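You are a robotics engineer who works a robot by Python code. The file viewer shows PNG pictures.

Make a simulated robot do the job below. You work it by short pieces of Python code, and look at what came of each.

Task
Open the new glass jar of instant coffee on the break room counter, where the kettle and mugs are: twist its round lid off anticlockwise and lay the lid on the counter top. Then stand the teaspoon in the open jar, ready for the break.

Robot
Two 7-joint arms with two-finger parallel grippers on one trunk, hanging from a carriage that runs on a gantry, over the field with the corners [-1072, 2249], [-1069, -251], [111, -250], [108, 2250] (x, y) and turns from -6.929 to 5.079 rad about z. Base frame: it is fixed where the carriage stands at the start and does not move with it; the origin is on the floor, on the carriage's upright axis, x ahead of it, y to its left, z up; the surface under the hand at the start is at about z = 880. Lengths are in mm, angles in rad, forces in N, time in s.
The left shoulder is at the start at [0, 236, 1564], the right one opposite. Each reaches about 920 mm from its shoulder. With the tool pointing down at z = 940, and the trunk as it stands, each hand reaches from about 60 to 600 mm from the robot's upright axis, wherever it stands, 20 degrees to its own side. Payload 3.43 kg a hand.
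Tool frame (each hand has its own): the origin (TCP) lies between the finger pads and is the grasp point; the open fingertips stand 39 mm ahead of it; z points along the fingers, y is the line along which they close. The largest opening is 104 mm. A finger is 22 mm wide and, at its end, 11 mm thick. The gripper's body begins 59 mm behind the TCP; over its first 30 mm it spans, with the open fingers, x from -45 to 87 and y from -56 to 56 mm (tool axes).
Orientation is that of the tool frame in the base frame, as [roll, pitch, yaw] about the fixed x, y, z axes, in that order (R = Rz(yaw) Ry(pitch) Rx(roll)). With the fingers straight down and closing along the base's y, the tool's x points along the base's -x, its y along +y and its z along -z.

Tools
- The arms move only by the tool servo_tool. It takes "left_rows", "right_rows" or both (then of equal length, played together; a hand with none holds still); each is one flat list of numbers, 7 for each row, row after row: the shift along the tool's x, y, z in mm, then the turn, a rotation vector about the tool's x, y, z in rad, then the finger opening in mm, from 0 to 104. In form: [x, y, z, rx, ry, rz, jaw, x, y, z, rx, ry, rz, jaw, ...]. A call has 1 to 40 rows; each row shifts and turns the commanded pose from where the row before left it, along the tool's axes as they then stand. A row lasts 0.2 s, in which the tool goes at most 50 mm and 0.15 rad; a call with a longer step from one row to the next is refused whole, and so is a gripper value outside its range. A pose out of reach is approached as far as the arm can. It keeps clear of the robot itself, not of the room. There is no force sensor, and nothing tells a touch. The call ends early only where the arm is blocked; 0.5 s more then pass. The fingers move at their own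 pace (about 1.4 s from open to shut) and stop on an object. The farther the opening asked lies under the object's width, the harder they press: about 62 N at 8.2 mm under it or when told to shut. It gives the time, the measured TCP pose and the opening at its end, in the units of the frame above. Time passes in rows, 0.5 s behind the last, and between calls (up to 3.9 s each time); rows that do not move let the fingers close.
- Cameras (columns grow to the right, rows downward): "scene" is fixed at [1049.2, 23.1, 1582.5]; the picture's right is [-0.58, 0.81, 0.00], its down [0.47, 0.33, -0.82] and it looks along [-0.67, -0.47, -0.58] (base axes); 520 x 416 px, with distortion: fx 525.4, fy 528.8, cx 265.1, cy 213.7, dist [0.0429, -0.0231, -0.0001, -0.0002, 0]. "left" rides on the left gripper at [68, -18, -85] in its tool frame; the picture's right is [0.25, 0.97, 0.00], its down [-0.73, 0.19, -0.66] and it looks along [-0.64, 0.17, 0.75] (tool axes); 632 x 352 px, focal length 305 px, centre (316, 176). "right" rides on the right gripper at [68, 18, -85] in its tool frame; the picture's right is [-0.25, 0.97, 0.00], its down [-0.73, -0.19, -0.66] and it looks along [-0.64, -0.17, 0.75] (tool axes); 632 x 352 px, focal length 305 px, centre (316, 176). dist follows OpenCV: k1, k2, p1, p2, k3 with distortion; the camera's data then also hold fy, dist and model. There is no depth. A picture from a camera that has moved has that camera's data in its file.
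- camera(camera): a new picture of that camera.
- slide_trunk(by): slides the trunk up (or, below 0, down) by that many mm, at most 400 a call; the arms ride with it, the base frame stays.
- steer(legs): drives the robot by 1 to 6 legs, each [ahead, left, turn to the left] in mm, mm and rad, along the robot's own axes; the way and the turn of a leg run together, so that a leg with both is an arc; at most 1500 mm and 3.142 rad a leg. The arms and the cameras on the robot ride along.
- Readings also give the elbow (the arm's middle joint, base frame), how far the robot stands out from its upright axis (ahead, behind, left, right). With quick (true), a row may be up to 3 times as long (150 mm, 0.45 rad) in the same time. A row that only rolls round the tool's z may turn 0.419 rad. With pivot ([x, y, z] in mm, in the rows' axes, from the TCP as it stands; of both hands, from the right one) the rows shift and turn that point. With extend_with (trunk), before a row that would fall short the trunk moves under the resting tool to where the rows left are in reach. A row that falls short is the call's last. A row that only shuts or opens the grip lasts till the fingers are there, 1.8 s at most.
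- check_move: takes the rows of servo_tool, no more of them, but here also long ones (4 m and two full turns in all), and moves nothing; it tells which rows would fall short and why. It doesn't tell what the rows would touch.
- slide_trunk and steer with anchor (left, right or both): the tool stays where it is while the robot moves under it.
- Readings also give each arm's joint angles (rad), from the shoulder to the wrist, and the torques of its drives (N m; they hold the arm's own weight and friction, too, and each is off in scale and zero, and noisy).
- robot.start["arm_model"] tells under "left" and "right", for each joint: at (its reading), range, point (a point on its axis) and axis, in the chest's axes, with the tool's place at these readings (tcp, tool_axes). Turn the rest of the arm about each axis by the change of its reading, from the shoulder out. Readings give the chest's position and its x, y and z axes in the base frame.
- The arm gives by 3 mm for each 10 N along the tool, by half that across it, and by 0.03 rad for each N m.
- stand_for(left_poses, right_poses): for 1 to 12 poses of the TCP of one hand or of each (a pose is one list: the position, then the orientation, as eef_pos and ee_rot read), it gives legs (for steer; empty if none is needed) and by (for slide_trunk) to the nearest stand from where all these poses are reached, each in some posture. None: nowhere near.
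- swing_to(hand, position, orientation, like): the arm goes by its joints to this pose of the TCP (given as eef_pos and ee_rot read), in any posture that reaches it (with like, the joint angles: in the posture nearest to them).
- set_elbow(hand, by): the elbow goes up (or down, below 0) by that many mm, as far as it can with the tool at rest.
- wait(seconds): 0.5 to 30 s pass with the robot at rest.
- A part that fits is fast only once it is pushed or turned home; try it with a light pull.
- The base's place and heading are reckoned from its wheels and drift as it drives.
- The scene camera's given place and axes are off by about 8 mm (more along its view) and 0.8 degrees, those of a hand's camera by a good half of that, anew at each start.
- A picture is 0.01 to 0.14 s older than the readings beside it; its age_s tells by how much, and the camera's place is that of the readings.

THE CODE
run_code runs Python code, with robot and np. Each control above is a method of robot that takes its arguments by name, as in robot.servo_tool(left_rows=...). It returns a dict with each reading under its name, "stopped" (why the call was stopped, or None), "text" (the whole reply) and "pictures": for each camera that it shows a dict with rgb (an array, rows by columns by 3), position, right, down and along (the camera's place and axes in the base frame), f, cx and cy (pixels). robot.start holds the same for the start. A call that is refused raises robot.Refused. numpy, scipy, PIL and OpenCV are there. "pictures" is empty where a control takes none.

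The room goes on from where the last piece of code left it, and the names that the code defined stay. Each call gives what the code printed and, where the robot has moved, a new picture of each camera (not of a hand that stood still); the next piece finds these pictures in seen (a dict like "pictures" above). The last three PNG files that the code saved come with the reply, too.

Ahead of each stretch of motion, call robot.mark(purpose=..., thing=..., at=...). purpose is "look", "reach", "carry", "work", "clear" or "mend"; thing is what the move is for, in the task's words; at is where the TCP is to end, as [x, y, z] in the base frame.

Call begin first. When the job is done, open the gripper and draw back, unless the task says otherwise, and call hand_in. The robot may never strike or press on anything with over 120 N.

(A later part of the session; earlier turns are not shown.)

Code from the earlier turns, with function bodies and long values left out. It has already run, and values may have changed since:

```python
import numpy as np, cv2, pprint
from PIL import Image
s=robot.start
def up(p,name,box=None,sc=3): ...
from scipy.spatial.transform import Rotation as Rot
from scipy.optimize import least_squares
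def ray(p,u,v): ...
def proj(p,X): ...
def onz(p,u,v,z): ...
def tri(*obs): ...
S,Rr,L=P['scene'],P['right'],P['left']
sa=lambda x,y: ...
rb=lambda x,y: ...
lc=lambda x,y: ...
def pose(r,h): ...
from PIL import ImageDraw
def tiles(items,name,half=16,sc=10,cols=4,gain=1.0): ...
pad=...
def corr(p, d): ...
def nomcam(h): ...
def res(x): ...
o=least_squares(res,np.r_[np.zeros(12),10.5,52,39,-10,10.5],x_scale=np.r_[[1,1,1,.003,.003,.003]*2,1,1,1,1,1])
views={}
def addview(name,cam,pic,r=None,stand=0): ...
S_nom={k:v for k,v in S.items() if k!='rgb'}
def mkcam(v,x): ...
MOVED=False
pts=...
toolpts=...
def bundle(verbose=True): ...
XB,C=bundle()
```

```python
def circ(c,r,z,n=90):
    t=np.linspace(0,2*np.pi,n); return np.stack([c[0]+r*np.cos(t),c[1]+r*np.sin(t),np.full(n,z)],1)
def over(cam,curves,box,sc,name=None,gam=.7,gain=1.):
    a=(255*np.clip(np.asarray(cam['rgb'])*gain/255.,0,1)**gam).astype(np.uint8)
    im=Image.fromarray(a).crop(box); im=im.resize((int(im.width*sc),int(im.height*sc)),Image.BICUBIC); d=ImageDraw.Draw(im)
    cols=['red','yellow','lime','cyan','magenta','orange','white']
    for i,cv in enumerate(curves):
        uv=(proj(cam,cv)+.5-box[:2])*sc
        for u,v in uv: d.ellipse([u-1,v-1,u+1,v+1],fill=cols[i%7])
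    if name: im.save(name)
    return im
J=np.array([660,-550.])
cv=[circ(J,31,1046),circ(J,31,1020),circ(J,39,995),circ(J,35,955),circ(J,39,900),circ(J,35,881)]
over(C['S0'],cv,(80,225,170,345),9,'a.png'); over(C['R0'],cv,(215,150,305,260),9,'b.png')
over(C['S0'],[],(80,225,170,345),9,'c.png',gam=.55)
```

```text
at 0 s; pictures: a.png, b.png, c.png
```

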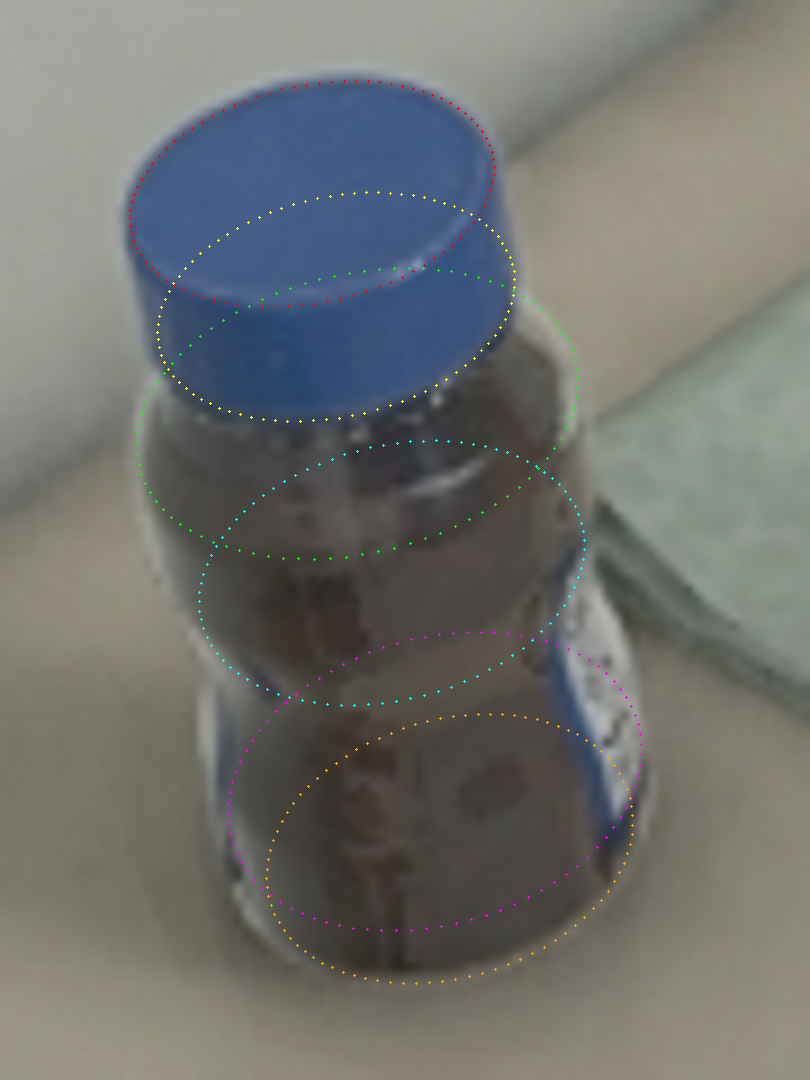

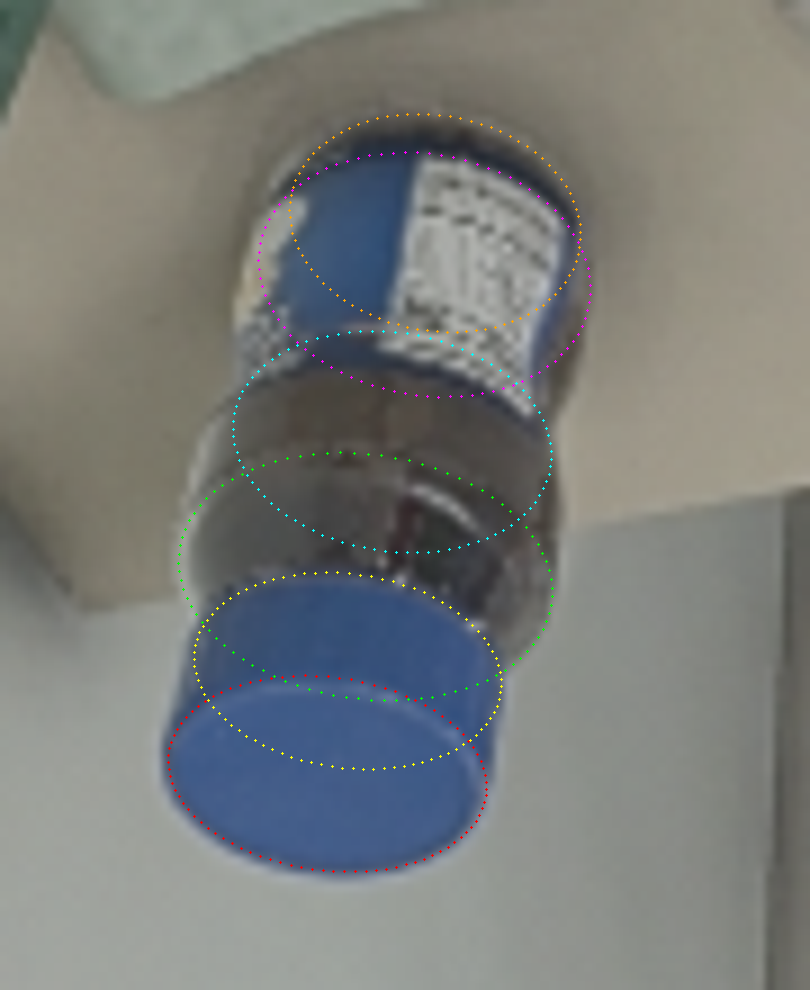

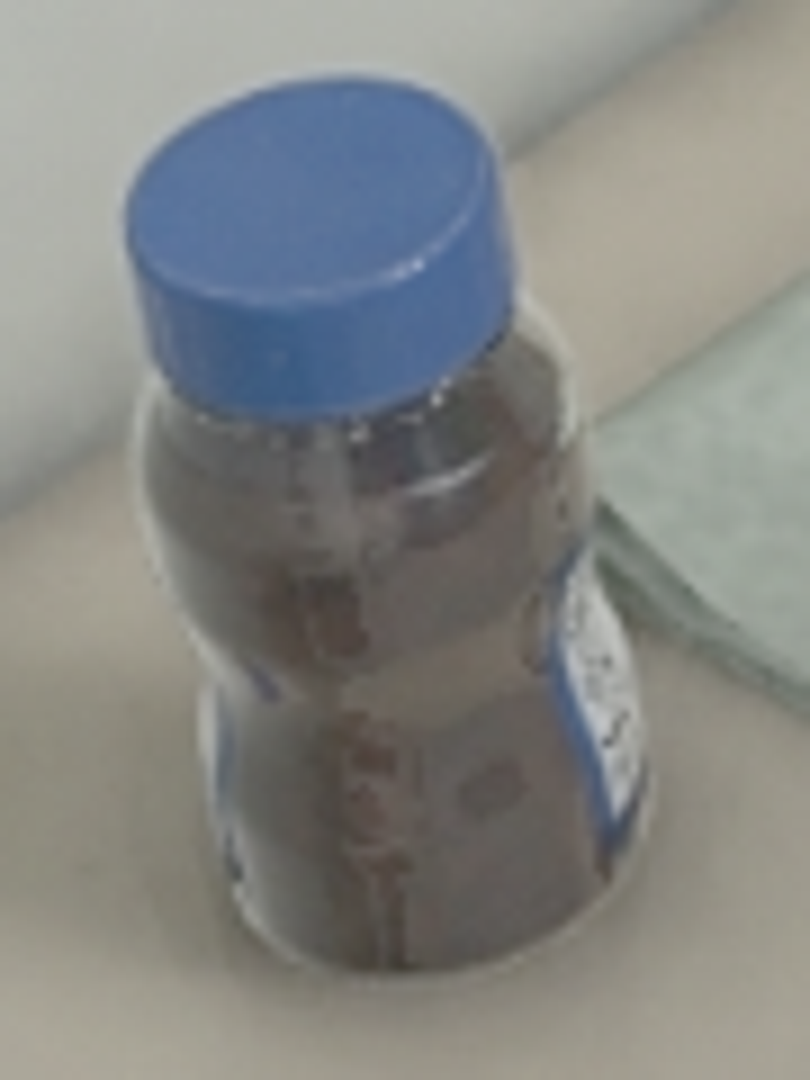

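```python
AM=s['arm_model']
def rodr(a,t):
    K=np.array([[0,-a[2],a[1]],[a[2],0,-a[0]],[-a[1],a[0],0]]); return np.eye(3)+np.sin(t)*K+(1-np.cos(t))*K@K
MD={}
for h in AM:
    m=AM[h]; ax=np.array(m['axis']); ax/=np.linalg.norm(ax,axis=1)[:,None]
    MD[h]=dict(at=np.array(m['at']),rng=np.array(m['range']),pt=np.array(m['point']),ax=ax,tcp=np.array(m['tcp']),R=np.array(m['tool_axes']).T)
def fk(h,q,st):
    m=MD[h]; R=Rot.from_rotvec([0,0,st[2]]).as_matrix(); t=np.array([st[0],st[1],st[3]],float); pp=[];aa=[]
    for i in range(7):
        pp.append(R@m['pt'][i]+t); aa.append(R@m['ax'][i])
        Q=rodr(m['ax'][i],q[i]-m['at'][i]); t=t+R@(m['pt'][i]-Q@m['pt'][i]); R=R@Q
    return R@m['tcp']+t,R@m['R'],np.array(pp),np.array(aa)
def ik(h,p,R,st,q0,mar=0.05,reg=.3):
    m=MD[h]; lo=m['rng'][:,0]+mar; hi=m['rng'][:,1]-mar; lo[5]=m['rng'][5,0];hi[5]=m['rng'][5,1]
    q0=np.clip(q0,lo+1e-4,hi-1e-4)
    def f(q):
        a,B,_,_=fk(h,q,st); return np.r_[a-p,200*Rot.from_matrix(B@R.T).as_rotvec(),reg*(q-q0)]
    def jac(q):
        a,B,pp,aa=fk(h,q,st); return np.vstack([np.cross(aa,a-pp).T,200*aa.T,reg*np.eye(7)])
    r=least_squares(f,q0,jac,bounds=(lo,hi),max_nfev=60)
    return r.x,np.linalg.norm(r.fun[:6])
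def Rtool(az,dn,roll=0):
    # fingers point along azimuth az, dn below level; tool x up (camera on top); then roll about the fingers
    z=np.array([np.cos(az)*np.cos(dn),np.sin(az)*np.cos(dn),-np.sin(dn)])
    x=np.array([np.cos(az)*np.sin(dn),np.sin(az)*np.sin(dn),np.cos(dn)])
    return np.stack([x,np.cross(z,x),z],1)@rodr([0,0,1],roll)
qs={h:np.array(s[h+'_joint angles']) for h in MD}
print(fk('left',qs['left'],(0,0,0,1564))[:2])
D=np.radians
def best(h,p,Rs,st):
    out=[]
    for R in Rs:
        for q0 in (qs[h],qs[h]*[1,1,1,1,-1,-1,0]):
            q,e=ik(h,p,R,st,q0); out.append((e,q))
    return min(out,key=lambda a:a[0])
for (bx,by,hd) in [(105,-230,0),(105,-230,-.2),(105,-240,-.4),(105,-240,-.6),(105,-240,-.8),(105,-240,-1.0)]:
  for z in (1340,1400,1460,1520):
    st=(bx,by,hd,z); row=[]
    for top,hold in(('right','left'),('left','right')):
        e1,q1=best(top,np.array([660,-550,1080.]),[Rtool(np.pi,np.pi/2),Rtool(0,np.pi/2)],st)
        sh=fk(hold,qs[hold],st)[2][1]; az=np.arctan2(-550-sh[1],660-sh[0])
        e2,q2=best(hold,np.array([650,-545,955.]),[Rtool(az,D(25))],st)
        row.append((top,round(e1,1),round(e2,1)))
    print(st,row)
```

```text
(array([ 467.23583465,  -92.67529987, 1259.35710316]), array([[-0.99999971, -0.00076197,  0.00000639],
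       [-0.00076197,  0.99999955,  0.00057903],
       [-0.00000683,  0.00057902, -0.99999984]]))
(105, -230, 0, 1340) [('right', np.float64(0.0), np.float64(11.0)), ('left', np.float64(55.5), np.float64(0.0))]
(105, -230, 0, 1400) [('right', np.float64(0.0), np.float64(3.2)), ('left', np.float64(60.0), np.float64(1.0))]
(105, -230, 0, 1460) [('right', np.float64(0.0), np.float64(7.4)), ('left', np.float64(68.0), np.float64(0.0))]
(105, -230, 0, 1520) [('right', np.float64(0.0), np.float64(42.6)), ('left', np.float64(79.7), np.float64(0.0))]
(105, -230, -0.2, 1340) [('right', np.float64(0.0), np.float64(1.7)), ('left', np.float64(30.7), np.float64(368.2))]
(105, -230, -0.2, 1400) [('right', np.float64(0.0), np.float64(1.0)), ('left', np.float64(35.1), np.float64(370.9))]
(105, -230, -0.2, 1460) [('right', np.float64(0.0), np.float64(0.0)), ('left', np.float64(43.0), np.float64(377.5))]
(105, -230, -0.2, 1520) [('right', np.float64(0.0), np.float64(16.6)), ('left', np.float64(54.6), np.float64(388.8))]
(105, -240, -0.4, 1340) [('right', np.float64(0.0), np.float64(0.4)), ('left', np.float64(0.0), np.float64(378.7))]
(105, -240, -0.4, 1400) [('right', np.float64(0.0), np.float64(2.6)), ('left', np.float64(2.4), np.float64(384.5))]
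(105, -240, -0.4, 1460) [('right', np.float64(0.0), np.float64(0.0)), ('left', np.float64(10.3), np.float64(394.1))]
(105, -240, -0.4, 1520) [('right', np.float64(0.0), np.float64(0.0)), ('left', np.float64(21.8), np.float64(408.0))]
(105, -240, -0.6, 1340) [('right', np.float64(0.0), np.float64(0.0)), ('left', np.float64(0.0), np.float64(392.2))]
(105, -240, -0.6, 1400) [('right', np.float64(0.0), np.float64(2.0)), ('left', np.float64(0.0), np.float64(400.5))]
(105, -240, -0.6, 1460) [('right', np.float64(7.5), np.float64(0.0)), ('left', np.float64(0.0), np.float64(412.5))]
(105, -240, -0.6, 1520) [('right', np.float64(19.1), np.float64(0.0)), ('left', np.float64(0.0), np.float64(428.3))]
(105, -240, -0.8, 1340) [('right', np.float64(23.2), np.float64(0.0)), ('left', np.float64(0.0), np.float64(407.3))]
(105, -240, -0.8, 1400) [('right', np.float64(27.5), np.float64(1.5)), ('left', np.float64(0.0), np.float64(417.6))]
(105, -240, -0.8, 1460) [('right', np.float64(35.4), np.float64(0.0)), ('left', np.float64(0.0), np.float64(431.3))]
(105, -240, -0.8, 1520) [('right', np.float64(46.9), np.float64(0.0)), ('left', np.float64(0.0), np.float64(448.6))]
(105, -240, -1.0, 1340) [('right', np.float64(48.3), np.float64(0.0)), ('left', np.float64(0.0), np.float64(422.9))]
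(105, -240, -1.0, 1400) [('right', np.float64(52.8), np.float64(1.3)), ('left', np.float64(0.0), np.float64(434.6))]
(105, -240, -1.0, 1460) [('right', np.float64(60.7), np.float64(0.0)), ('left', np.float64(0.0), np.float64(449.6))]
(105, -240, -1.0, 1520) [('right', np.float64(72.4), np.float64(0.0)), ('left', np.float64(0.0), np.float64(467.9))]
at 0 s; pictures: none, as the robot has not moved
```

```python
def path_ik(h,poses,st,q0,n=12,show=True):
    q=np.array(q0,float); p0,R0,_,_=fk(h,q,st)
    for nm,p,R in poses:
        rv=Rot.from_matrix(R0.T@R).as_rotvec(); worst=0; m6=9
        for k in range(1,n+1):
            q,e=ik(h,p0+(np.array(p)-p0)*k/n,R0@Rot.from_rotvec(rv*k/n).as_matrix(),st,q,reg=1.0); worst=max(worst,e); m6=min(m6,abs(q[5]))
        _,_,pp,_=fk(h,q,st)
        if show: print(f'  {h} {nm}: err {worst:.1f} min|q6| {m6:.2f}',q.round(2),'elbow',pp[3].round(),'wrist',pp[5].round())
        p0,R0=np.array(p,float),R
    return q
for z in (1400,1370,1340):
    st=(105,-243,0,z); print(st)
    for az in (-60,):
        Rh=Rtool(D(az),D(10)); c=np.array([660,-550,950.])
        path_ik('left',[('pre',c-Rh[:,2]*130+[0,0,15],Rh),('hold',c-Rh[:,2]*25,Rh)],st,qs['left'])
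    Rt=Rtool(np.pi,np.pi/2,1.2); Rs=Rtool(D(20),D(45))
    q=path_ik('right',[('over',[660,-550,1140],Rt),('lid',[660,-550,1075],Rt)],st,qs['right'])
    q[6]=-2.5
    R1=fk('right',q,st)[1]
    path_ik('right',[('up',[660,-550,1125],R1),('lay',[380,-520,945],R1)],st,q)
    g=np.array([635,-439,885.])
    for q7 in (0,):
        q,e=ik('right',g-Rs[:,2]*55,Rs,st,q); print('spoon',q.round(2),e)
        Ri=Rtool(D(-10),D(45),np.pi)
        q,e=ik('right',np.array([660,-550,1160])-Ri[:,2]*55,Ri,st,q); print('ins',q.round(2),e)
```

```text
(105, -243, 0, 1400)
  left pre: err 328.5 min|q6| 2.65 [-0.27  0.96 -0.23  0.7   2.81  2.86  2.95] elbow [ 364.  -79. 1213.] wrist [ 719. -178. 1126.]
  left hold: err 385.8 min|q6| 2.86 [-0.34  1.   -0.23  0.7   2.81  2.86  2.95] elbow [ 365.  -99. 1223.] wrist [ 715. -223. 1148.]
  right over: err 2.4 min|q6| 2.83 [0.13 0.28 0.87 0.9  1.88 2.83 2.95] elbow [ 312. -505. 1214.] wrist [ 660. -550. 1355.]
  right lid: err 0.0 min|q6| 2.83 [ 0.13  0.6  -0.05  1.5   1.88  2.83  2.95] elbow [ 312. -505. 1149.] wrist [ 660. -550. 1290.]
  right up: err 0.0 min|q6| 2.86 [ 0.13  0.33  0.7   1.03  1.84  2.86 -2.53] elbow [ 313. -505. 1195.] wrist [ 660. -550. 1339.]
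  right lay: err 0.0 min|q6| 2.29 [ 0.15 -0.63  0.4   2.05  2.3   2.29 -2.1 ] elbow [  10. -465. 1103.] wrist [ 380. -520. 1160.]
spoon [-0.07 -0.07 -0.23  2.02  2.81  1.2  -0.54] 42.205019272213846
ins [-0.05 -1.04  1.61  1.36  2.41  1.18 -2.95] 66.73083632893756
(105, -243, 0, 1370)
  left pre: err 324.8 min|q6| 2.66 [-0.28  1.01 -0.23  0.67  2.81  2.86  2.95] elbow [ 372.  -84. 1197.] wrist [ 728. -187. 1118.]
  left hold: err 378.8 min|q6| 2.86 [-0.35  1.04 -0.23  0.68  2.81  2.86  2.95] elbow [ 370. -103. 1204.] wrist [ 721. -230. 1137.]
  right over: err 4.2 min|q6| 2.86 [0.13 0.27 1.05 0.74 1.85 2.86 2.92] elbow [ 313. -505. 1211.] wrist [ 660. -550. 1355.]
  right lid: err 0.0 min|q6| 2.83 [0.13 0.37 0.54 1.15 1.88 2.83 2.95] elbow [ 312. -505. 1149.] wrist [ 660. -550. 1290.]
  right up: err 0.0 min|q6| 2.84 [ 0.13  0.28  0.95  0.83  1.84  2.86 -2.53] elbow [ 313. -505. 1195.] wrist [ 660. -550. 1339.]
  right lay: err 0.0 min|q6| 2.37 [ 0.15 -0.75  0.63  1.99  2.25  2.37 -2.15] elbow [  13. -465. 1087.] wrist [ 380. -520. 1160.]
spoon [-0.06 -0.05 -0.23  2.09  2.81  1.31 -0.6 ] 38.2904815324828
ins [-0.06 -1.02  1.61  1.4   2.39  1.23 -2.95] 74.24606728738559
(105, -243, 0, 1340)
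  left pre: err 322.0 min|q6| 2.67 [-0.29  1.07 -0.23  0.63  2.81  2.86  2.95] elbow [ 380.  -89. 1183.] wrist [ 736. -195. 1110.]
  left hold: err 372.6 min|q6| 2.86 [-0.35  1.08 -0.23  0.67  2.81  2.86  2.95] elbow [ 376. -107. 1185.] wrist [ 727. -237. 1128.]
  right over: err 7.8 min|q6| 2.86 [0.13 0.29 1.21 0.56 1.84 2.86 2.92] elbow [ 313. -505. 1210.] wrist [ 660. -550. 1355.]
  right lid: err 0.0 min|q6| 2.83 [0.13 0.29 0.83 0.93 1.88 2.83 2.95] elbow [ 312. -505. 1149.] wrist [ 660. -550. 1290.]
  right up: err 0.0 min|q6| 2.84 [ 0.13  0.28  1.13  0.65  1.84  2.86 -2.53] elbow [ 313. -505. 1195.] wrist [ 660. -550. 1339.]
  right lay: err 0.0 min|q6| 2.44 [ 0.15 -0.87  0.85  1.92  2.2   2.44 -2.2 ] elbow [  16. -466. 1073.] wrist [ 380. -520. 1160.]
spoon [-0.04 -0.03 -0.23  2.15  2.81  1.42 -0.67] 33.7902748042922
ins [-0.07 -0.99  1.61  1.43  2.37  1.27 -2.95] 82.12009109958038
at 0 s; pictures: none, as the robot has not moved
```

```python
def wrap(a): return (a+np.pi)%(2*np.pi)-np.pi
def sub1(a,u,v):
    u=u-a*(a@u); v=v-a*(a@v); return np.arctan2(a@np.cross(u,v),u@v)
def aik(h,p,R,st,n=73):
    m=MD[h]; B=Rot.from_rotvec([0,0,st[2]]).as_matrix()
    p=B.T@(np.array(p,float)-[st[0],st[1],st[3]]); R=B.T@R
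    pt,ax,at=m['pt'],m['ax'],m['at']; W=p-R[:,2]*214.5; sh=pt[1]
    d1=sub1(ax[0],pt[5]-sh,W-sh); Q1=rodr(ax[0],d1); W0=Q1.T@(W-sh); out=[]
    a=ax[1]; l1=pt[2]-pt[1]; l2=pt[3]-pt[2]; l3=pt[5]-pt[3]
    l1,l2,l3=[l-a*(a@l) for l in(l1,l2,l3)]; n1,n2=np.linalg.norm(l1),np.linalg.norm(l2)
    for t in np.linspace(-1.6,1.6,n*3):
        E=W0-rodr(a,t)@l3; d=np.linalg.norm(E)
        if d>n1+n2 or d<10: continue
        al=np.arccos((n1*n1+d*d-n2*n2)/(2*n1*d))
        for sg in(1,-1):
            u=rodr(a,sg*al)@E/d*n1; t1=sub1(a,l1,u); t2=sub1(a,l2,E-u)
            q4=at[:4]+[d1,t1,wrap(t2-t1),wrap(t-t2)]
            if np.any(q4<m['rng'][:4,0]) or np.any(q4>m['rng'][:4,1]): continue
            M=(Q1@rodr(a,t)).T@R@m['R'].T; v=M@ax[6]; a5,a6,a7=ax[4:]
            c=a5@a6; A=(a5@v-c*(a6@a7))/(1-c*c); Bq=(a6@a7-c*(a5@v))/(1-c*c); cr=np.cross(a5,a6)
            g=(1-A*A-Bq*Bq-2*A*Bq*c)/(cr@cr)
            if g<0: continue
            for s2 in(1,-1):
                w=A*a5+Bq*a6+s2*np.sqrt(g)*cr; d6=sub1(a6,a7,w); d5=sub1(a5,w,v)
                N=(rodr(a5,d5)@rodr(a6,d6)).T@M; d7=sub1(a7,a6,N@a6)
                q=np.r_[q4,wrap(at[4:]+[d5,d6,d7])]
                mg=np.minimum(q-m['rng'][:,0],m['rng'][:,1]-q)
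                if mg[:6].min()>0: out.append((mg[:6].min(),q))
    return out
def rep(nm,h,p,R,st):
    o_=aik(h,p,R,st); txt=f' {nm}:'
    for sg in(1,-1):
        c=[x for x in o_ if x[1][5]*sg>0]
        if c:
            b=max(c,key=lambda x:x[0]); txt+=f' [{sg:+d}] m{b[0]:.2f} {b[1].round(2)} n{len(c)}'
        else: txt+=f' [{sg:+d}] none'
    print(txt)
for st in [(105,-243,0,1400),(105,-243,0,1350),(105,-243,-.25,1440),(105,-243,-.35,1470)]:
    print(st); c=np.array([660,-550,950.])
    for az in(-35,-45,-60):
        Rh=Rtool(D(az),D(10)); rep(f'hold{az}','left',c-Rh[:,2]*25,Rh,st)
        rep(f'  pre{az}','left',c-Rh[:,2]*130+[0,0,15],Rh,st)
    Rt=Rtool(np.pi,np.pi/2,1.2)
    rep('over','right',[660,-550,1120],Rt,st); rep('lid','right',[660,-550,1075],Rt,st); rep('lay','right',[380,-520,945],Rt,st)
    for dn in(45,60):
        Rs=Rtool(D(20),D(dn)); rep(f'spoon{dn}','right',np.array([635,-439,885.])-Rs[:,2]*55,Rs,st); rep(f'spoonL{dn}','left',np.array([635,-439,885.])-Rs[:,2]*55,Rs,st)
        Ri=Rtool(D(-10),D(90-dn),np.pi); rep('  ins','right',np.array([660,-550,1160])-Ri[:,2]*55,Ri,st)
```

```text
(105, -243, 0, 1400)
 hold-35: [+1] m0.56 [-0.84  0.5   0.11  0.65  0.95  0.31  2.09] n15 [-1] m0.56 [-0.84  0.5   0.11  0.65 -2.03 -0.31 -0.9 ] n15
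   pre-35: [+1] m0.97 [-0.9  -0.14  0.53  1.06  1.71  0.34  1.3 ] n25 [-1] m0.97 [-0.9  -0.14  0.53  1.06 -1.26 -0.34 -1.67] n25
 hold-45: [+1] m0.58 [-0.77  0.44  0.19  0.62 -0.15  0.17 -3.08] n16 [-1] none
   pre-45: [+1] m0.81 [-0.77 -0.28  0.83  0.84 -1.65  0.02 -1.51] n21 [-1] m0.98 [-0.77 -0.18  0.56  1.07  0.33 -0.07  2.85] n13
 hold-60: [+1] m0.54 [-0.66  0.55  0.1   0.57 -1.31  0.48 -2.17] n14 [-1] m0.54 [-0.66  0.55  0.1   0.57  2.07 -0.48  1.21] n14
   pre-60: [+1] m0.95 [-0.57 -0.09  0.55  0.98 -1.84  0.54 -1.65] n23 [-1] m0.95 [-0.57 -0.09  0.55  0.98  1.58 -0.54  1.77] n23
 over: [+1] m0.42 [ 0.13  0.16  1.24  0.51  2.2   2.44 -3.01] n21 [-1] m0.42 [ 0.13  0.16  1.24  0.51  0.94 -2.44  2.01] n21
 lid: [+1] m0.53 [ 0.13  0.13  1.13  0.58  2.28  2.33 -2.93] n26 [-1] m0.53 [ 0.13  0.13  1.13  0.58  0.86 -2.33  1.93] n26
 lay: [+1] m0.49 [ 0.15 -0.66  0.45  2.02  2.31  2.28 -2.92] n16 [-1] m0.49 [ 0.15 -0.66  0.45  2.02  0.83 -2.28  1.88] n16
 spoon45: [+1] m0.02 [ 0.07 -0.97  1.62  0.67 -2.84  0.75 -0.91] n2 [-1] m0.75 [ 0.07 -0.4   0.39  1.64  0.66 -1.09  2.9 ] n24
 spoonL45: [+1] m0.51 [-0.96  0.71  0.1   0.54  1.91  1.46  1.12] n13 [-1] m0.51 [-0.96  0.71  0.1   0.54 -0.39 -1.46 -1.18] n13
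   ins: [+1] m0.43 [0.1  0.05 0.25 2.12 2.43 1.99 2.53] n26 [-1] m0.78 [ 0.1  -0.3   0.83  1.78  0.53 -1.85  0.64] n26
 spoon60: [+1] none [-1] m0.88 [ 0.02 -0.27  0.47  1.54  0.62 -1.48 -3.09] n25
 spoonL60: [+1] m0.55 [-0.87  0.75  0.11  0.58  2.18  1.53  0.88] n13 [-1] m0.55 [-0.87  0.75  0.11  0.58 -0.06 -1.53 -1.37] n13
   ins: [+1] m0.22 [ 0.09 -0.13  0.12  2.28  2.64  1.47  2.78] n28 [-1] m0.63 [ 0.09 -0.51  0.75  1.94  0.3  -1.34  0.45] n28
(105, -243, 0, 1350)
 hold-35: [+1] m0.73 [-0.84  0.34  0.28  0.79  1.59  0.27  1.45] n17 [-1] m0.73 [-0.84  0.34  0.28  0.79 -1.41 -0.27 -1.55] n17
   pre-35: [+1] m0.87 [-0.9  -0.27  0.79  1.03  1.97  0.37  1.02] n28 [-1] m0.97 [-0.9  -0.18  0.57  1.2  -0.87 -0.4  -2.04] n28
 hold-45: [+1] m0.67 [-0.77  0.28  0.41  0.71 -1.67  0.02 -1.49] n17 [-1] m0.74 [-0.77  0.3   0.34  0.77  0.77 -0.03  2.38] n9
   pre-45: [+1] m0.38 [-0.77 -0.46  1.27  0.6  -2.27  0.03 -0.89] n15 [-1] m0.96 [-0.77 -0.18  0.51  1.27  0.15 -0.24  3.11] n24
 hold-60: [+1] m0.71 [-0.66  0.39  0.25  0.76 -1.72  0.44 -1.71] n17 [-1] m0.71 [-0.66  0.39  0.25  0.76  1.64 -0.44  1.65] n17
   pre-60: [+1] m0.85 [-0.57 -0.22  0.81  0.95 -2.01  0.57 -1.47] n28 [-1] m1.01 [-0.57 -0.14  0.6   1.12  1.35 -0.58  2.05] n28
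 over: [+1] m0.30 [ 0.13  0.21  1.34  0.4   2.11  2.56 -3.1 ] n15 [-1] m0.30 [ 0.13  0.21  1.34  0.4   1.03 -2.56  2.11] n15
 lid: [+1] m0.39 [ 0.13  0.16  1.23  0.52  2.18  2.47 -3.03] n21 [-1] m0.39 [ 0.13  0.16  1.23  0.52  0.96 -2.47  2.03] n21
 lay: [+1] m0.39 [ 0.15 -0.76  0.67  2.01  2.18  2.47 -3.05] n17 [-1] m0.39 [ 0.15 -0.76  0.67  2.01  0.96 -2.47  2.01] n17
 spoon45: [+1] none [-1] m0.76 [ 0.07 -0.39  0.39  1.77  0.68 -1.24  3.  ] n24
 spoonL45: [+1] m0.65 [-0.96  0.59  0.24  0.69  1.89  1.6   0.94] n16 [-1] m0.65 [-0.96  0.59  0.24  0.69 -0.3  -1.6  -1.24] n16
   ins: [+1] m0.53 [0.1  0.08 0.41 2.04 2.33 2.17 2.42] n28 [-1] m0.78 [ 0.1  -0.19  0.85  1.78  0.63 -2.04  0.73] n28
 spoon60: [+1] m0.06 [ 0.02 -0.02  0.03  1.9   2.8   1.71 -0.87] n8 [-1] m0.91 [ 0.02 -0.24  0.46  1.65  0.68 -1.65 -3.  ] n24
 spoonL60: [+1] m0.67 [-0.87  0.66  0.23  0.7   2.13  1.7   0.74] n17 [-1] m0.67 [-0.87  0.66  0.23  0.7   0.02 -1.7  -1.37] n17
   ins: [+1] m0.29 [ 0.09 -0.07  0.22  2.27  2.57  1.65  2.7 ] n28 [-1] m0.65 [ 0.09 -0.5   0.89  1.9   0.36 -1.48  0.49] n28
(105, -243, -0.25, 1440)
 hold-35: [+1] m0.64 [-0.67  0.34  0.18  0.67  0.91  0.42  2.1 ] n16 [-1] m0.64 [-0.67  0.34  0.18  0.67 -2.02 -0.42 -0.83] n16
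   pre-35: [+1] m0.92 [-0.75 -0.23  0.51  1.09  1.42  0.44  1.57] n26 [-1] m0.92 [-0.75 -0.23  0.51  1.09 -1.49 -0.44 -1.35] n26
 hold-45: [+1] m0.66 [-0.59  0.29  0.21  0.71  0.23  0.23  2.82] n17 [-1] m0.10 [-0.59  0.4  -0.06  0.9  -2.76 -0.2  -0.27] n10
   pre-45: [+1] m0.90 [-0.61 -0.25  0.45  1.19  1.37  0.08  1.74] n26 [-1] m0.90 [-0.61 -0.25  0.45  1.19 -1.73 -0.08 -1.35] n26
 hold-60: [+1] m0.62 [-0.47  0.35  0.17  0.68 -1.16  0.43 -2.29] n16 [-1] m0.62 [-0.47  0.35  0.17  0.68  2.2  -0.43  1.07] n16
   pre-60: [+1] m0.93 [-0.39 -0.22  0.5   1.09 -1.66  0.47 -1.8 ] n26 [-1] m0.93 [-0.39 -0.22  0.5   1.09  1.72 -0.47  1.58] n26
 over: [+1] m0.56 [-0.12  0.52  0.68  0.63  2.3   2.3  -2.91] n20 [-1] m0.56 [-0.12  0.52  0.68  0.63  0.84 -2.3   1.92] n20
 lid: [+1] m0.56 [-0.12  0.67  0.16  1.    2.3   2.3  -2.91] n20 [-1] m0.66 [-0.12  0.54  0.51  0.72  0.78 -2.21  1.85] n20
 lay: [+1] m0.50 [-0.11 -0.35  0.22  1.9   2.36  2.21 -2.87] n25 [-1] m0.68 [-0.11 -0.42  0.35  1.82  0.77 -2.18  1.82] n25
 spoon45: [+1] m0.14 [-0.17 -0.55  1.5   0.27 -2.73  0.65 -0.99] n14 [-1] m0.91 [-0.17 -0.23  0.45  1.29  0.67 -0.96  2.79] n28
 spoonL45: [+1] m0.61 [-0.78  0.53  0.16  0.65  1.89  1.51  1.16] n16 [-1] m0.61 [-0.78  0.53  0.16  0.65 -0.37 -1.51 -1.09] n16
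   ins: [+1] m0.33 [-0.14  0.19  0.11  1.96  2.54  1.79  2.64] n24 [-1] m0.93 [-0.14 -0.11  0.66  1.64  0.46 -1.69  0.57] n24
 spoon60: [+1] none [-1] m1.01 [-0.22 -0.14  0.62  1.09  0.57 -1.29  3.07] n27
 spoonL60: [+1] m0.67 [-0.69  0.51  0.23  0.7   2.16  1.57  0.92] n17 [-1] m0.67 [-0.69  0.51  0.23  0.7  -0.05 -1.57 -1.29] n17
   ins: [+1] m0.16 [-0.15 -0.01  0.1   2.06  2.7   1.3   2.85] n25 [-1] m0.82 [-0.15 -0.32  0.65  1.74  0.26 -1.21  0.41] n25
(105, -243, -0.35, 1470)
 hold-35: [+1] m0.56 [-0.6   0.35  0.11  0.66  0.8   0.49  2.2 ] n15 [-1] m0.56 [-0.6   0.35  0.11  0.66 -2.1  -0.49 -0.69] n15
   pre-35: [+1] m0.91 [-0.69 -0.23  0.46  1.07  1.26  0.5   1.73] n24 [-1] m0.91 [-0.69 -0.23  0.46  1.07 -1.63 -0.5  -1.16] n24
 hold-45: [+1] m0.61 [-0.52  0.29  0.15  0.69  0.22  0.32  2.79] n15 [-1] m0.11 [-0.52  0.33  0.04  0.77 -2.75 -0.3  -0.22] n15
   pre-45: [+1] m0.85 [-0.54 -0.3   0.49  1.11  0.76  0.17  2.33] n26 [-1] m0.72 [-0.54 -0.21  0.28  1.25 -2.14 -0.14 -0.91] n26
 hold-60: [+1] m0.59 [-0.39  0.33  0.14  0.65 -0.99  0.47 -2.49] n14 [-1] m0.48 [-0.39  0.37  0.03  0.73  2.36 -0.46  0.92] n14
   pre-60: [+1] m0.91 [-0.31 -0.25  0.47  1.08 -1.47  0.46 -1.99] n24 [-1] m0.91 [-0.31 -0.25  0.47  1.08  1.9  -0.46  1.39] n24
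 over: [+1] m0.53 [-0.22  0.8   0.11  0.89  2.33  2.25 -2.89] n18 [-1] m0.66 [-0.22  0.72  0.31  0.73  0.78 -2.21  1.85] n18
 lid: [+1] m0.43 [-0.22  0.8   0.06  0.83  2.43  2.09 -2.79] n17 [-1] m0.64 [-0.22  0.73  0.27  0.67  0.69 -2.05  1.75] n17
 lay: [+1] m0.45 [-0.2  -0.18  0.01  1.87  2.42  2.11 -2.82] n25 [-1] m0.79 [-0.2  -0.35  0.35  1.68  0.7  -2.07  1.74] n25
 spoon45: [+1] m0.19 [-0.26 -0.34  1.29  0.23 -2.67  0.62 -1.04] n17 [-1] m0.96 [-0.26 -0.18  0.58  1.    0.69 -0.84  2.67] n26
 spoonL45: [+1] m0.58 [-0.71  0.5   0.13  0.65  1.88  1.49  1.24] n14 [-1] m0.58 [-0.71  0.5   0.13  0.65 -0.39 -1.49 -1.04] n14
   ins: [+1] m0.27 [-0.23  0.29 -0.06  1.94  2.6   1.67  2.69] n26 [-1] m1.02 [-0.23 -0.06  0.62  1.55  0.42 -1.57  0.52] n26
 spoon60: [+1] none [-1] m0.93 [-0.31 -0.    0.53  0.96  0.55 -1.18  3.  ] n23
 spoonL60: [+1] m0.66 [-0.61  0.46  0.2   0.74  2.16  1.54  0.98] n17 [-1] m0.66 [-0.61  0.46  0.2   0.74 -0.08 -1.54 -1.26] n17
   ins: [+1] m0.11 [-0.24  0.04  0.05  1.97  2.75  1.19  2.88] n24 [-1] m0.89 [-0.24 -0.23  0.56  1.67  0.24 -1.12  0.38] n24
at 0 s; pictures: none, as the robot has not moved
```

```python
def show(r):
    for k in('stopped','clock','left_eef_pos','left_ee_rot','left_gripper_width','left_joint angles','left_joint torques','right_eef_pos','right_ee_rot','right_gripper_width','right_joint angles','right_joint torques','robot x, y, heading','chest position'):
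        if k in r: print(k,r[k])
robot.mark(purpose='reach',thing='jar of instant coffee',at=[640,-536,954])
r=robot.steer(legs=[[105,-240,0]]); show(r); r1=r
```

```text
stopped None
clock 2.1
left_eef_pos [569.1, -330.4, 1258.8]
left_ee_rot [3.141, 0.0, 3.138]
left_gripper_width 104.0
left_joint angles [-0.613, 0.557, 0.171, 1.332, 1.854, 2.852, 2.468]
left_joint torques [-1.0, 15.97, 20.79, 13.78, -0.01, -0.07, -0.13]
right_eef_pos [429.8, -582.6, 1299.0]
right_ee_rot [3.141, 0.0, 3.139]
right_gripper_width 103.9
right_joint angles [0.319, -0.974, 1.646, 1.389, 1.847, 2.861, 1.527]
right_joint torques [1.13, 4.88, 13.87, 9.34, 0.1, -0.17, -0.13]
robot x, y, heading [106.7, -238.4, -0.001]
chest position [101.8, -237.0, 1565.5]
at 2 s; pictures: scene, right, left
```

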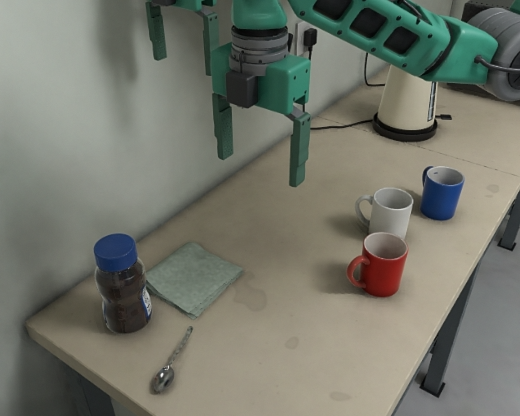

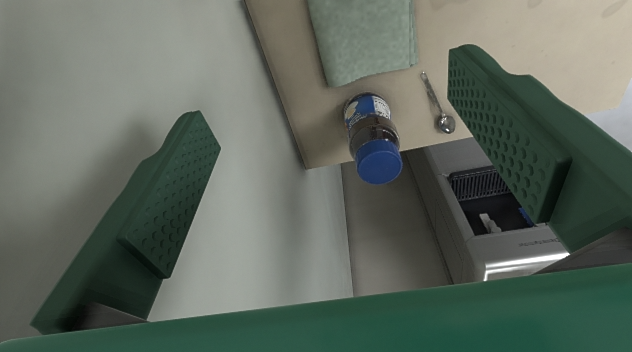

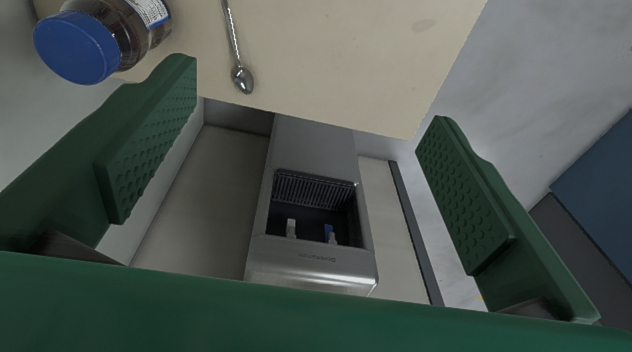

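```python
def snap(cams=('scene','left','right')):
    out={}
    for c in cams: out[c]=robot.camera(camera=c)
    return out
sn=snap(); print(sn['left']['text']); print(sn['right'].keys())
for c in sn: print(c,{a:b for a,b in sn[c]['pictures'][c].items() if a!='rgb'})
print({a:b for a,b in seen['left'].items() if a!='rgb'})
up(sn['scene']['pictures']['scene'],'a.png',(120,0,520,220),4)
up(sn['left']['pictures']['left'],'b.png',(0,0,300,150),5)
up(sn['right']['pictures']['right'],'c.png',(280,20,500,200),6)
```

```text
taken
dict_keys(['stopped', 'text', 'taken', 'pictures'])
scene {'position': array([1049.2,   23.1, 1582.5]), 'right': array([-0.5798,  0.8147,  0.    ]), 'down': array([ 0.4698,  0.3344, -0.817 ]), 'along': array([-0.6656, -0.4737, -0.5767]), 'f': 525.4, 'cx': 265.1, 'cy': 213.7, 'fy': 528.8, 'dist': array([ 0.0429, -0.0231, -0.0001, -0.0002,  0.    ]), 'model': 'radial', 'age_s': 0.081}
left {'position': array([ 501.2, -348. , 1345.2]), 'right': array([-0.2517,  0.9678, -0.    ]), 'down': array([0.7306, 0.1899, 0.6559]), 'along': array([ 0.6349,  0.165 , -0.7548]), 'f': 304.7, 'cx': 316.0, 'cy': 176.0, 'age_s': 0.046}
right {'position': array([ 360.8, -563.8, 1384.8]), 'right': array([0.2569, 0.9665, 0.0006]), 'down': array([ 0.7298, -0.1944,  0.6554]), 'along': array([ 0.6336, -0.1679, -0.7553]), 'f': 304.7, 'cx': 316.0, 'cy': 176.0, 'age_s': 0.036}
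{'position': array([ 501.2, -348. , 1345.2]), 'right': array([-0.2517,  0.9678, -0.    ]), 'down': array([0.7306, 0.1899, 0.6559]), 'along': array([ 0.6349,  0.165 , -0.7548]), 'f': 304.7, 'cx': 316.0, 'cy': 176.0, 'age_s': 0.046}
at 2 s; pictures: a.png, b.png, c.png
```

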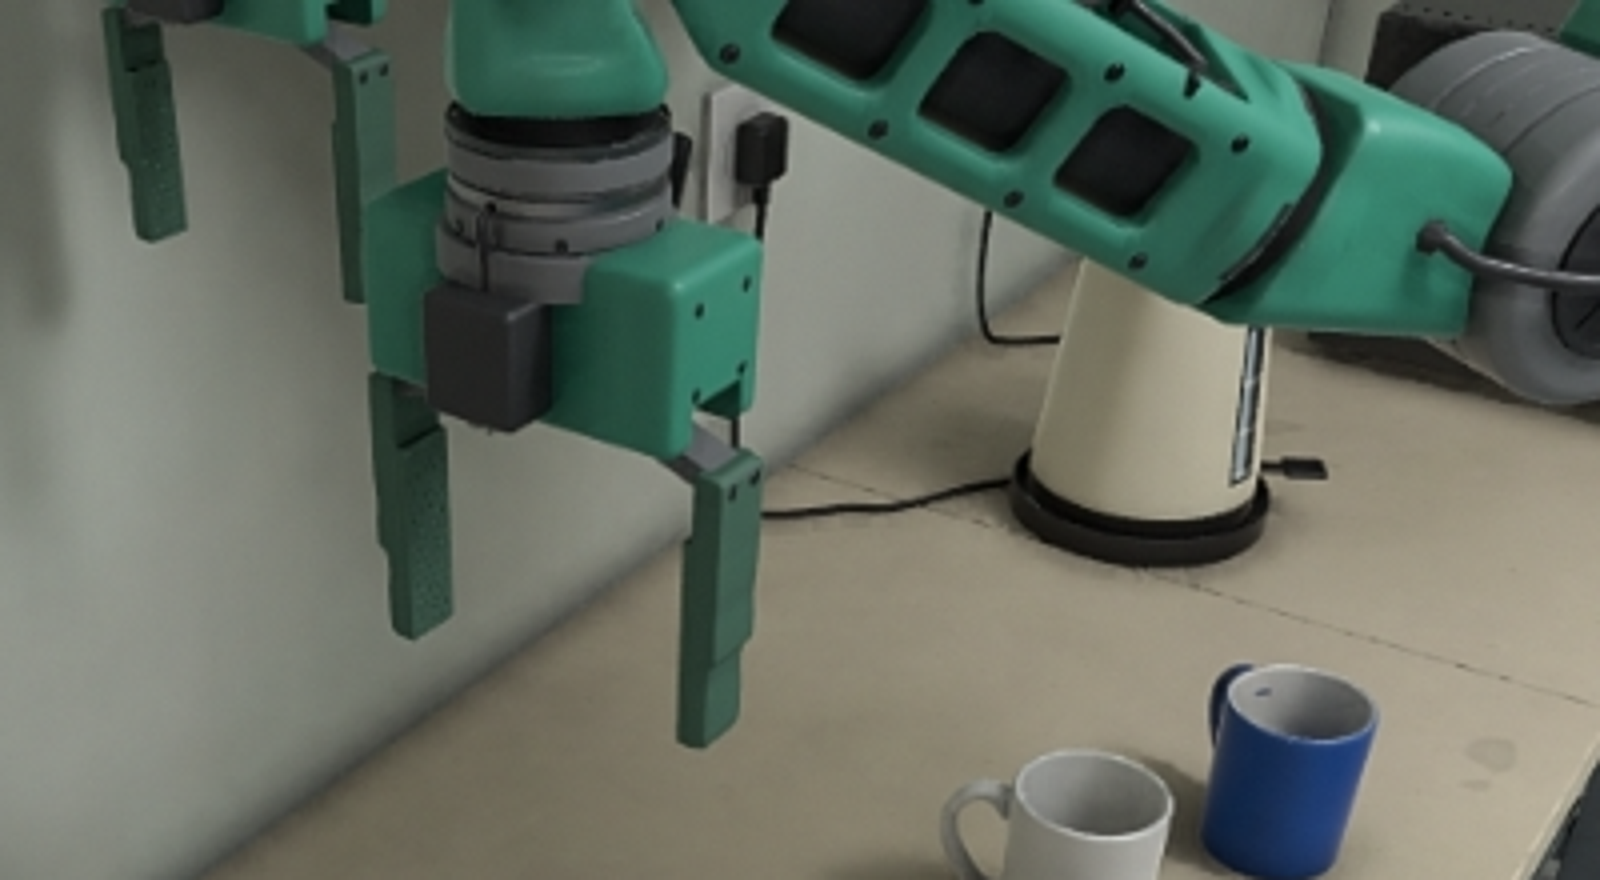

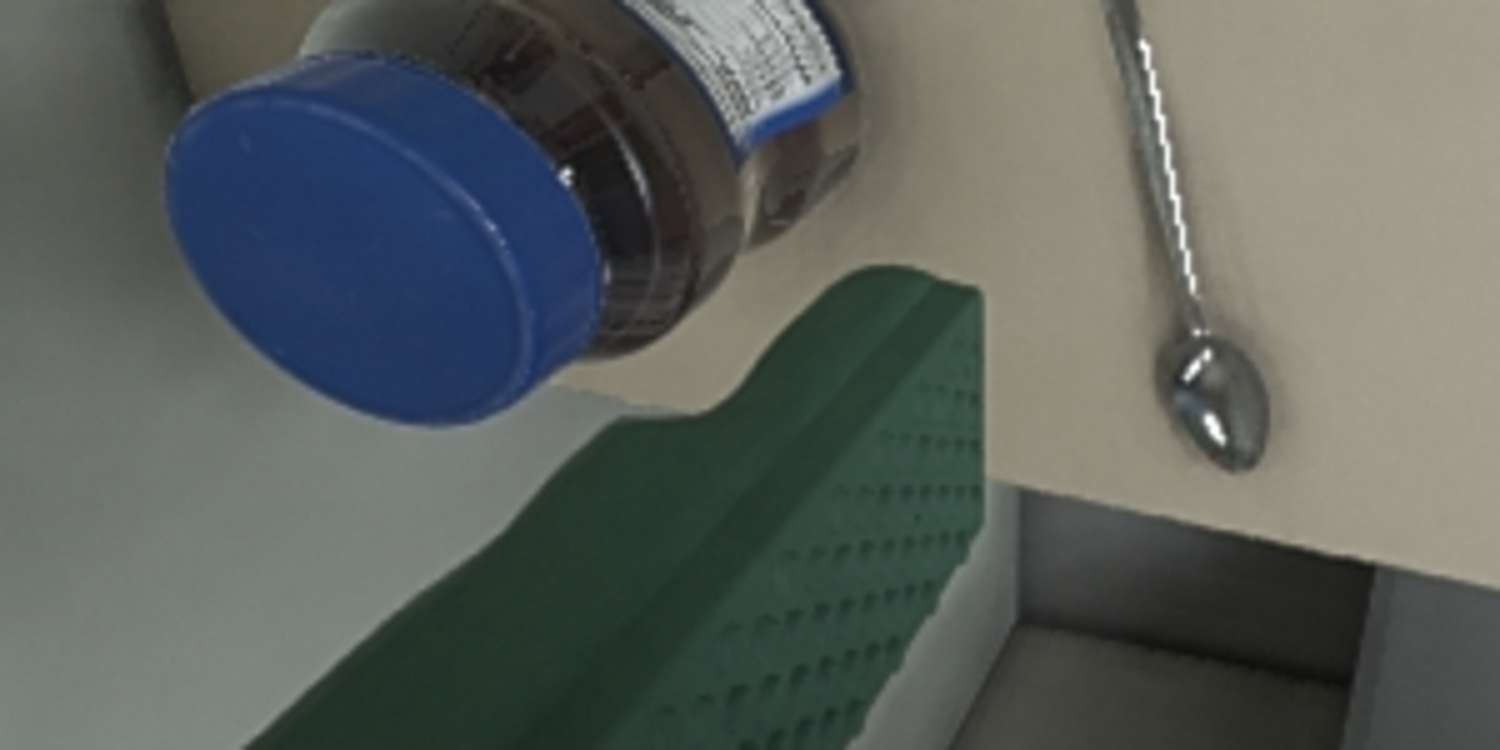

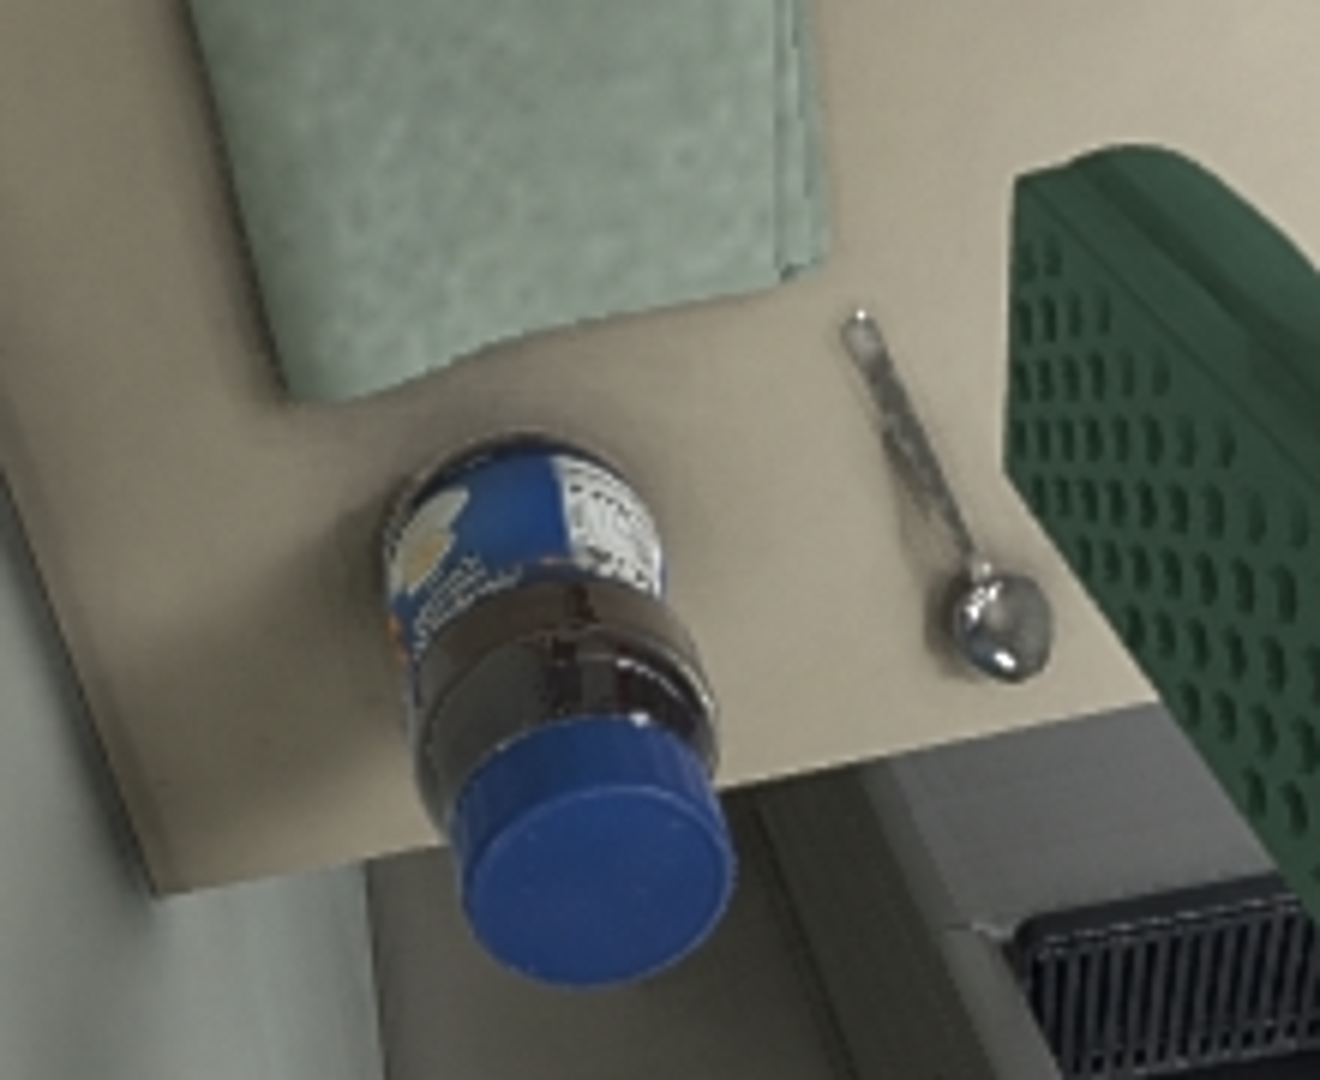

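```python
addview('S1','scene',seen['scene'],stand=1); addview('R1','right',seen['right'],r1,1); addview('L1','left',seen['left'],r1,1)
cS=mkcam(views['S1'],XB)
st1=(101.8,-237,-.001,1565.5)
p_,R_,pp,aa=fk('left',np.array(r1['left_joint angles']),st1); print(p_,pp.round(),aa.round(2))
line=lambda a,b,n=30: np.linspace(a,b,n)
cv=[line(pp[3],pp[4]),line(pp[4],pp[5]),line(pp[5],p_),line(pp[5],pp[5]+100*aa[5]),line([102,-237,880],[102,-237,1565],15)]
over(cS,cv,(120,-100,620,260),3,'a.png')
print(proj(cS,cv[-1]).round())
tiles([(seen['right'],305,169),(seen['right'],423,72),(seen['right'],417,64),(seen['right'],449,133),(seen['left'],248,94),(seen['left'],423,26),(seen['left'],413,140),(seen['right'],615,10),(seen['scene'],297,183),(seen['scene'],224,156),(seen['scene'],159,57),(Rr,338,191)],'b.png',half=14,sc=11,gain=.85)
```

```text
[ 569.21573559 -330.33480878 1261.82876962] [[ 102.   -1. 1668.]
 [ 102.   -1. 1566.]
 [ 172.  -50. 1428.]
 [ 283. -128. 1333.]
 [ 384. -200. 1356.]
 [ 569. -330. 1476.]
 [ 569. -330. 1406.]] [[ 0.    0.    1.  ]
 [-0.58 -0.82  0.  ]
 [-0.58 -0.82  0.  ]
 [-0.58 -0.82 -0.  ]
 [-0.72  0.51 -0.47]
 [-0.54  0.68  0.5 ]
 [-0.    0.    1.  ]]
[[ 419.  225.]
 [ 423.  207.]
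 [ 427.  187.]
 [ 432.  167.]
 [ 437.  145.]
 [ 442.  123.]
 [ 447.   99.]
 [ 453.   73.]
 [ 459.   46.]
 [ 466.   16.]
 [ 473.  -15.]
 [ 480.  -48.]
 [ 488.  -84.]
 [ 497. -123.]
 [ 506. -164.]]
at 2 s; pictures: a.png, b.png
```

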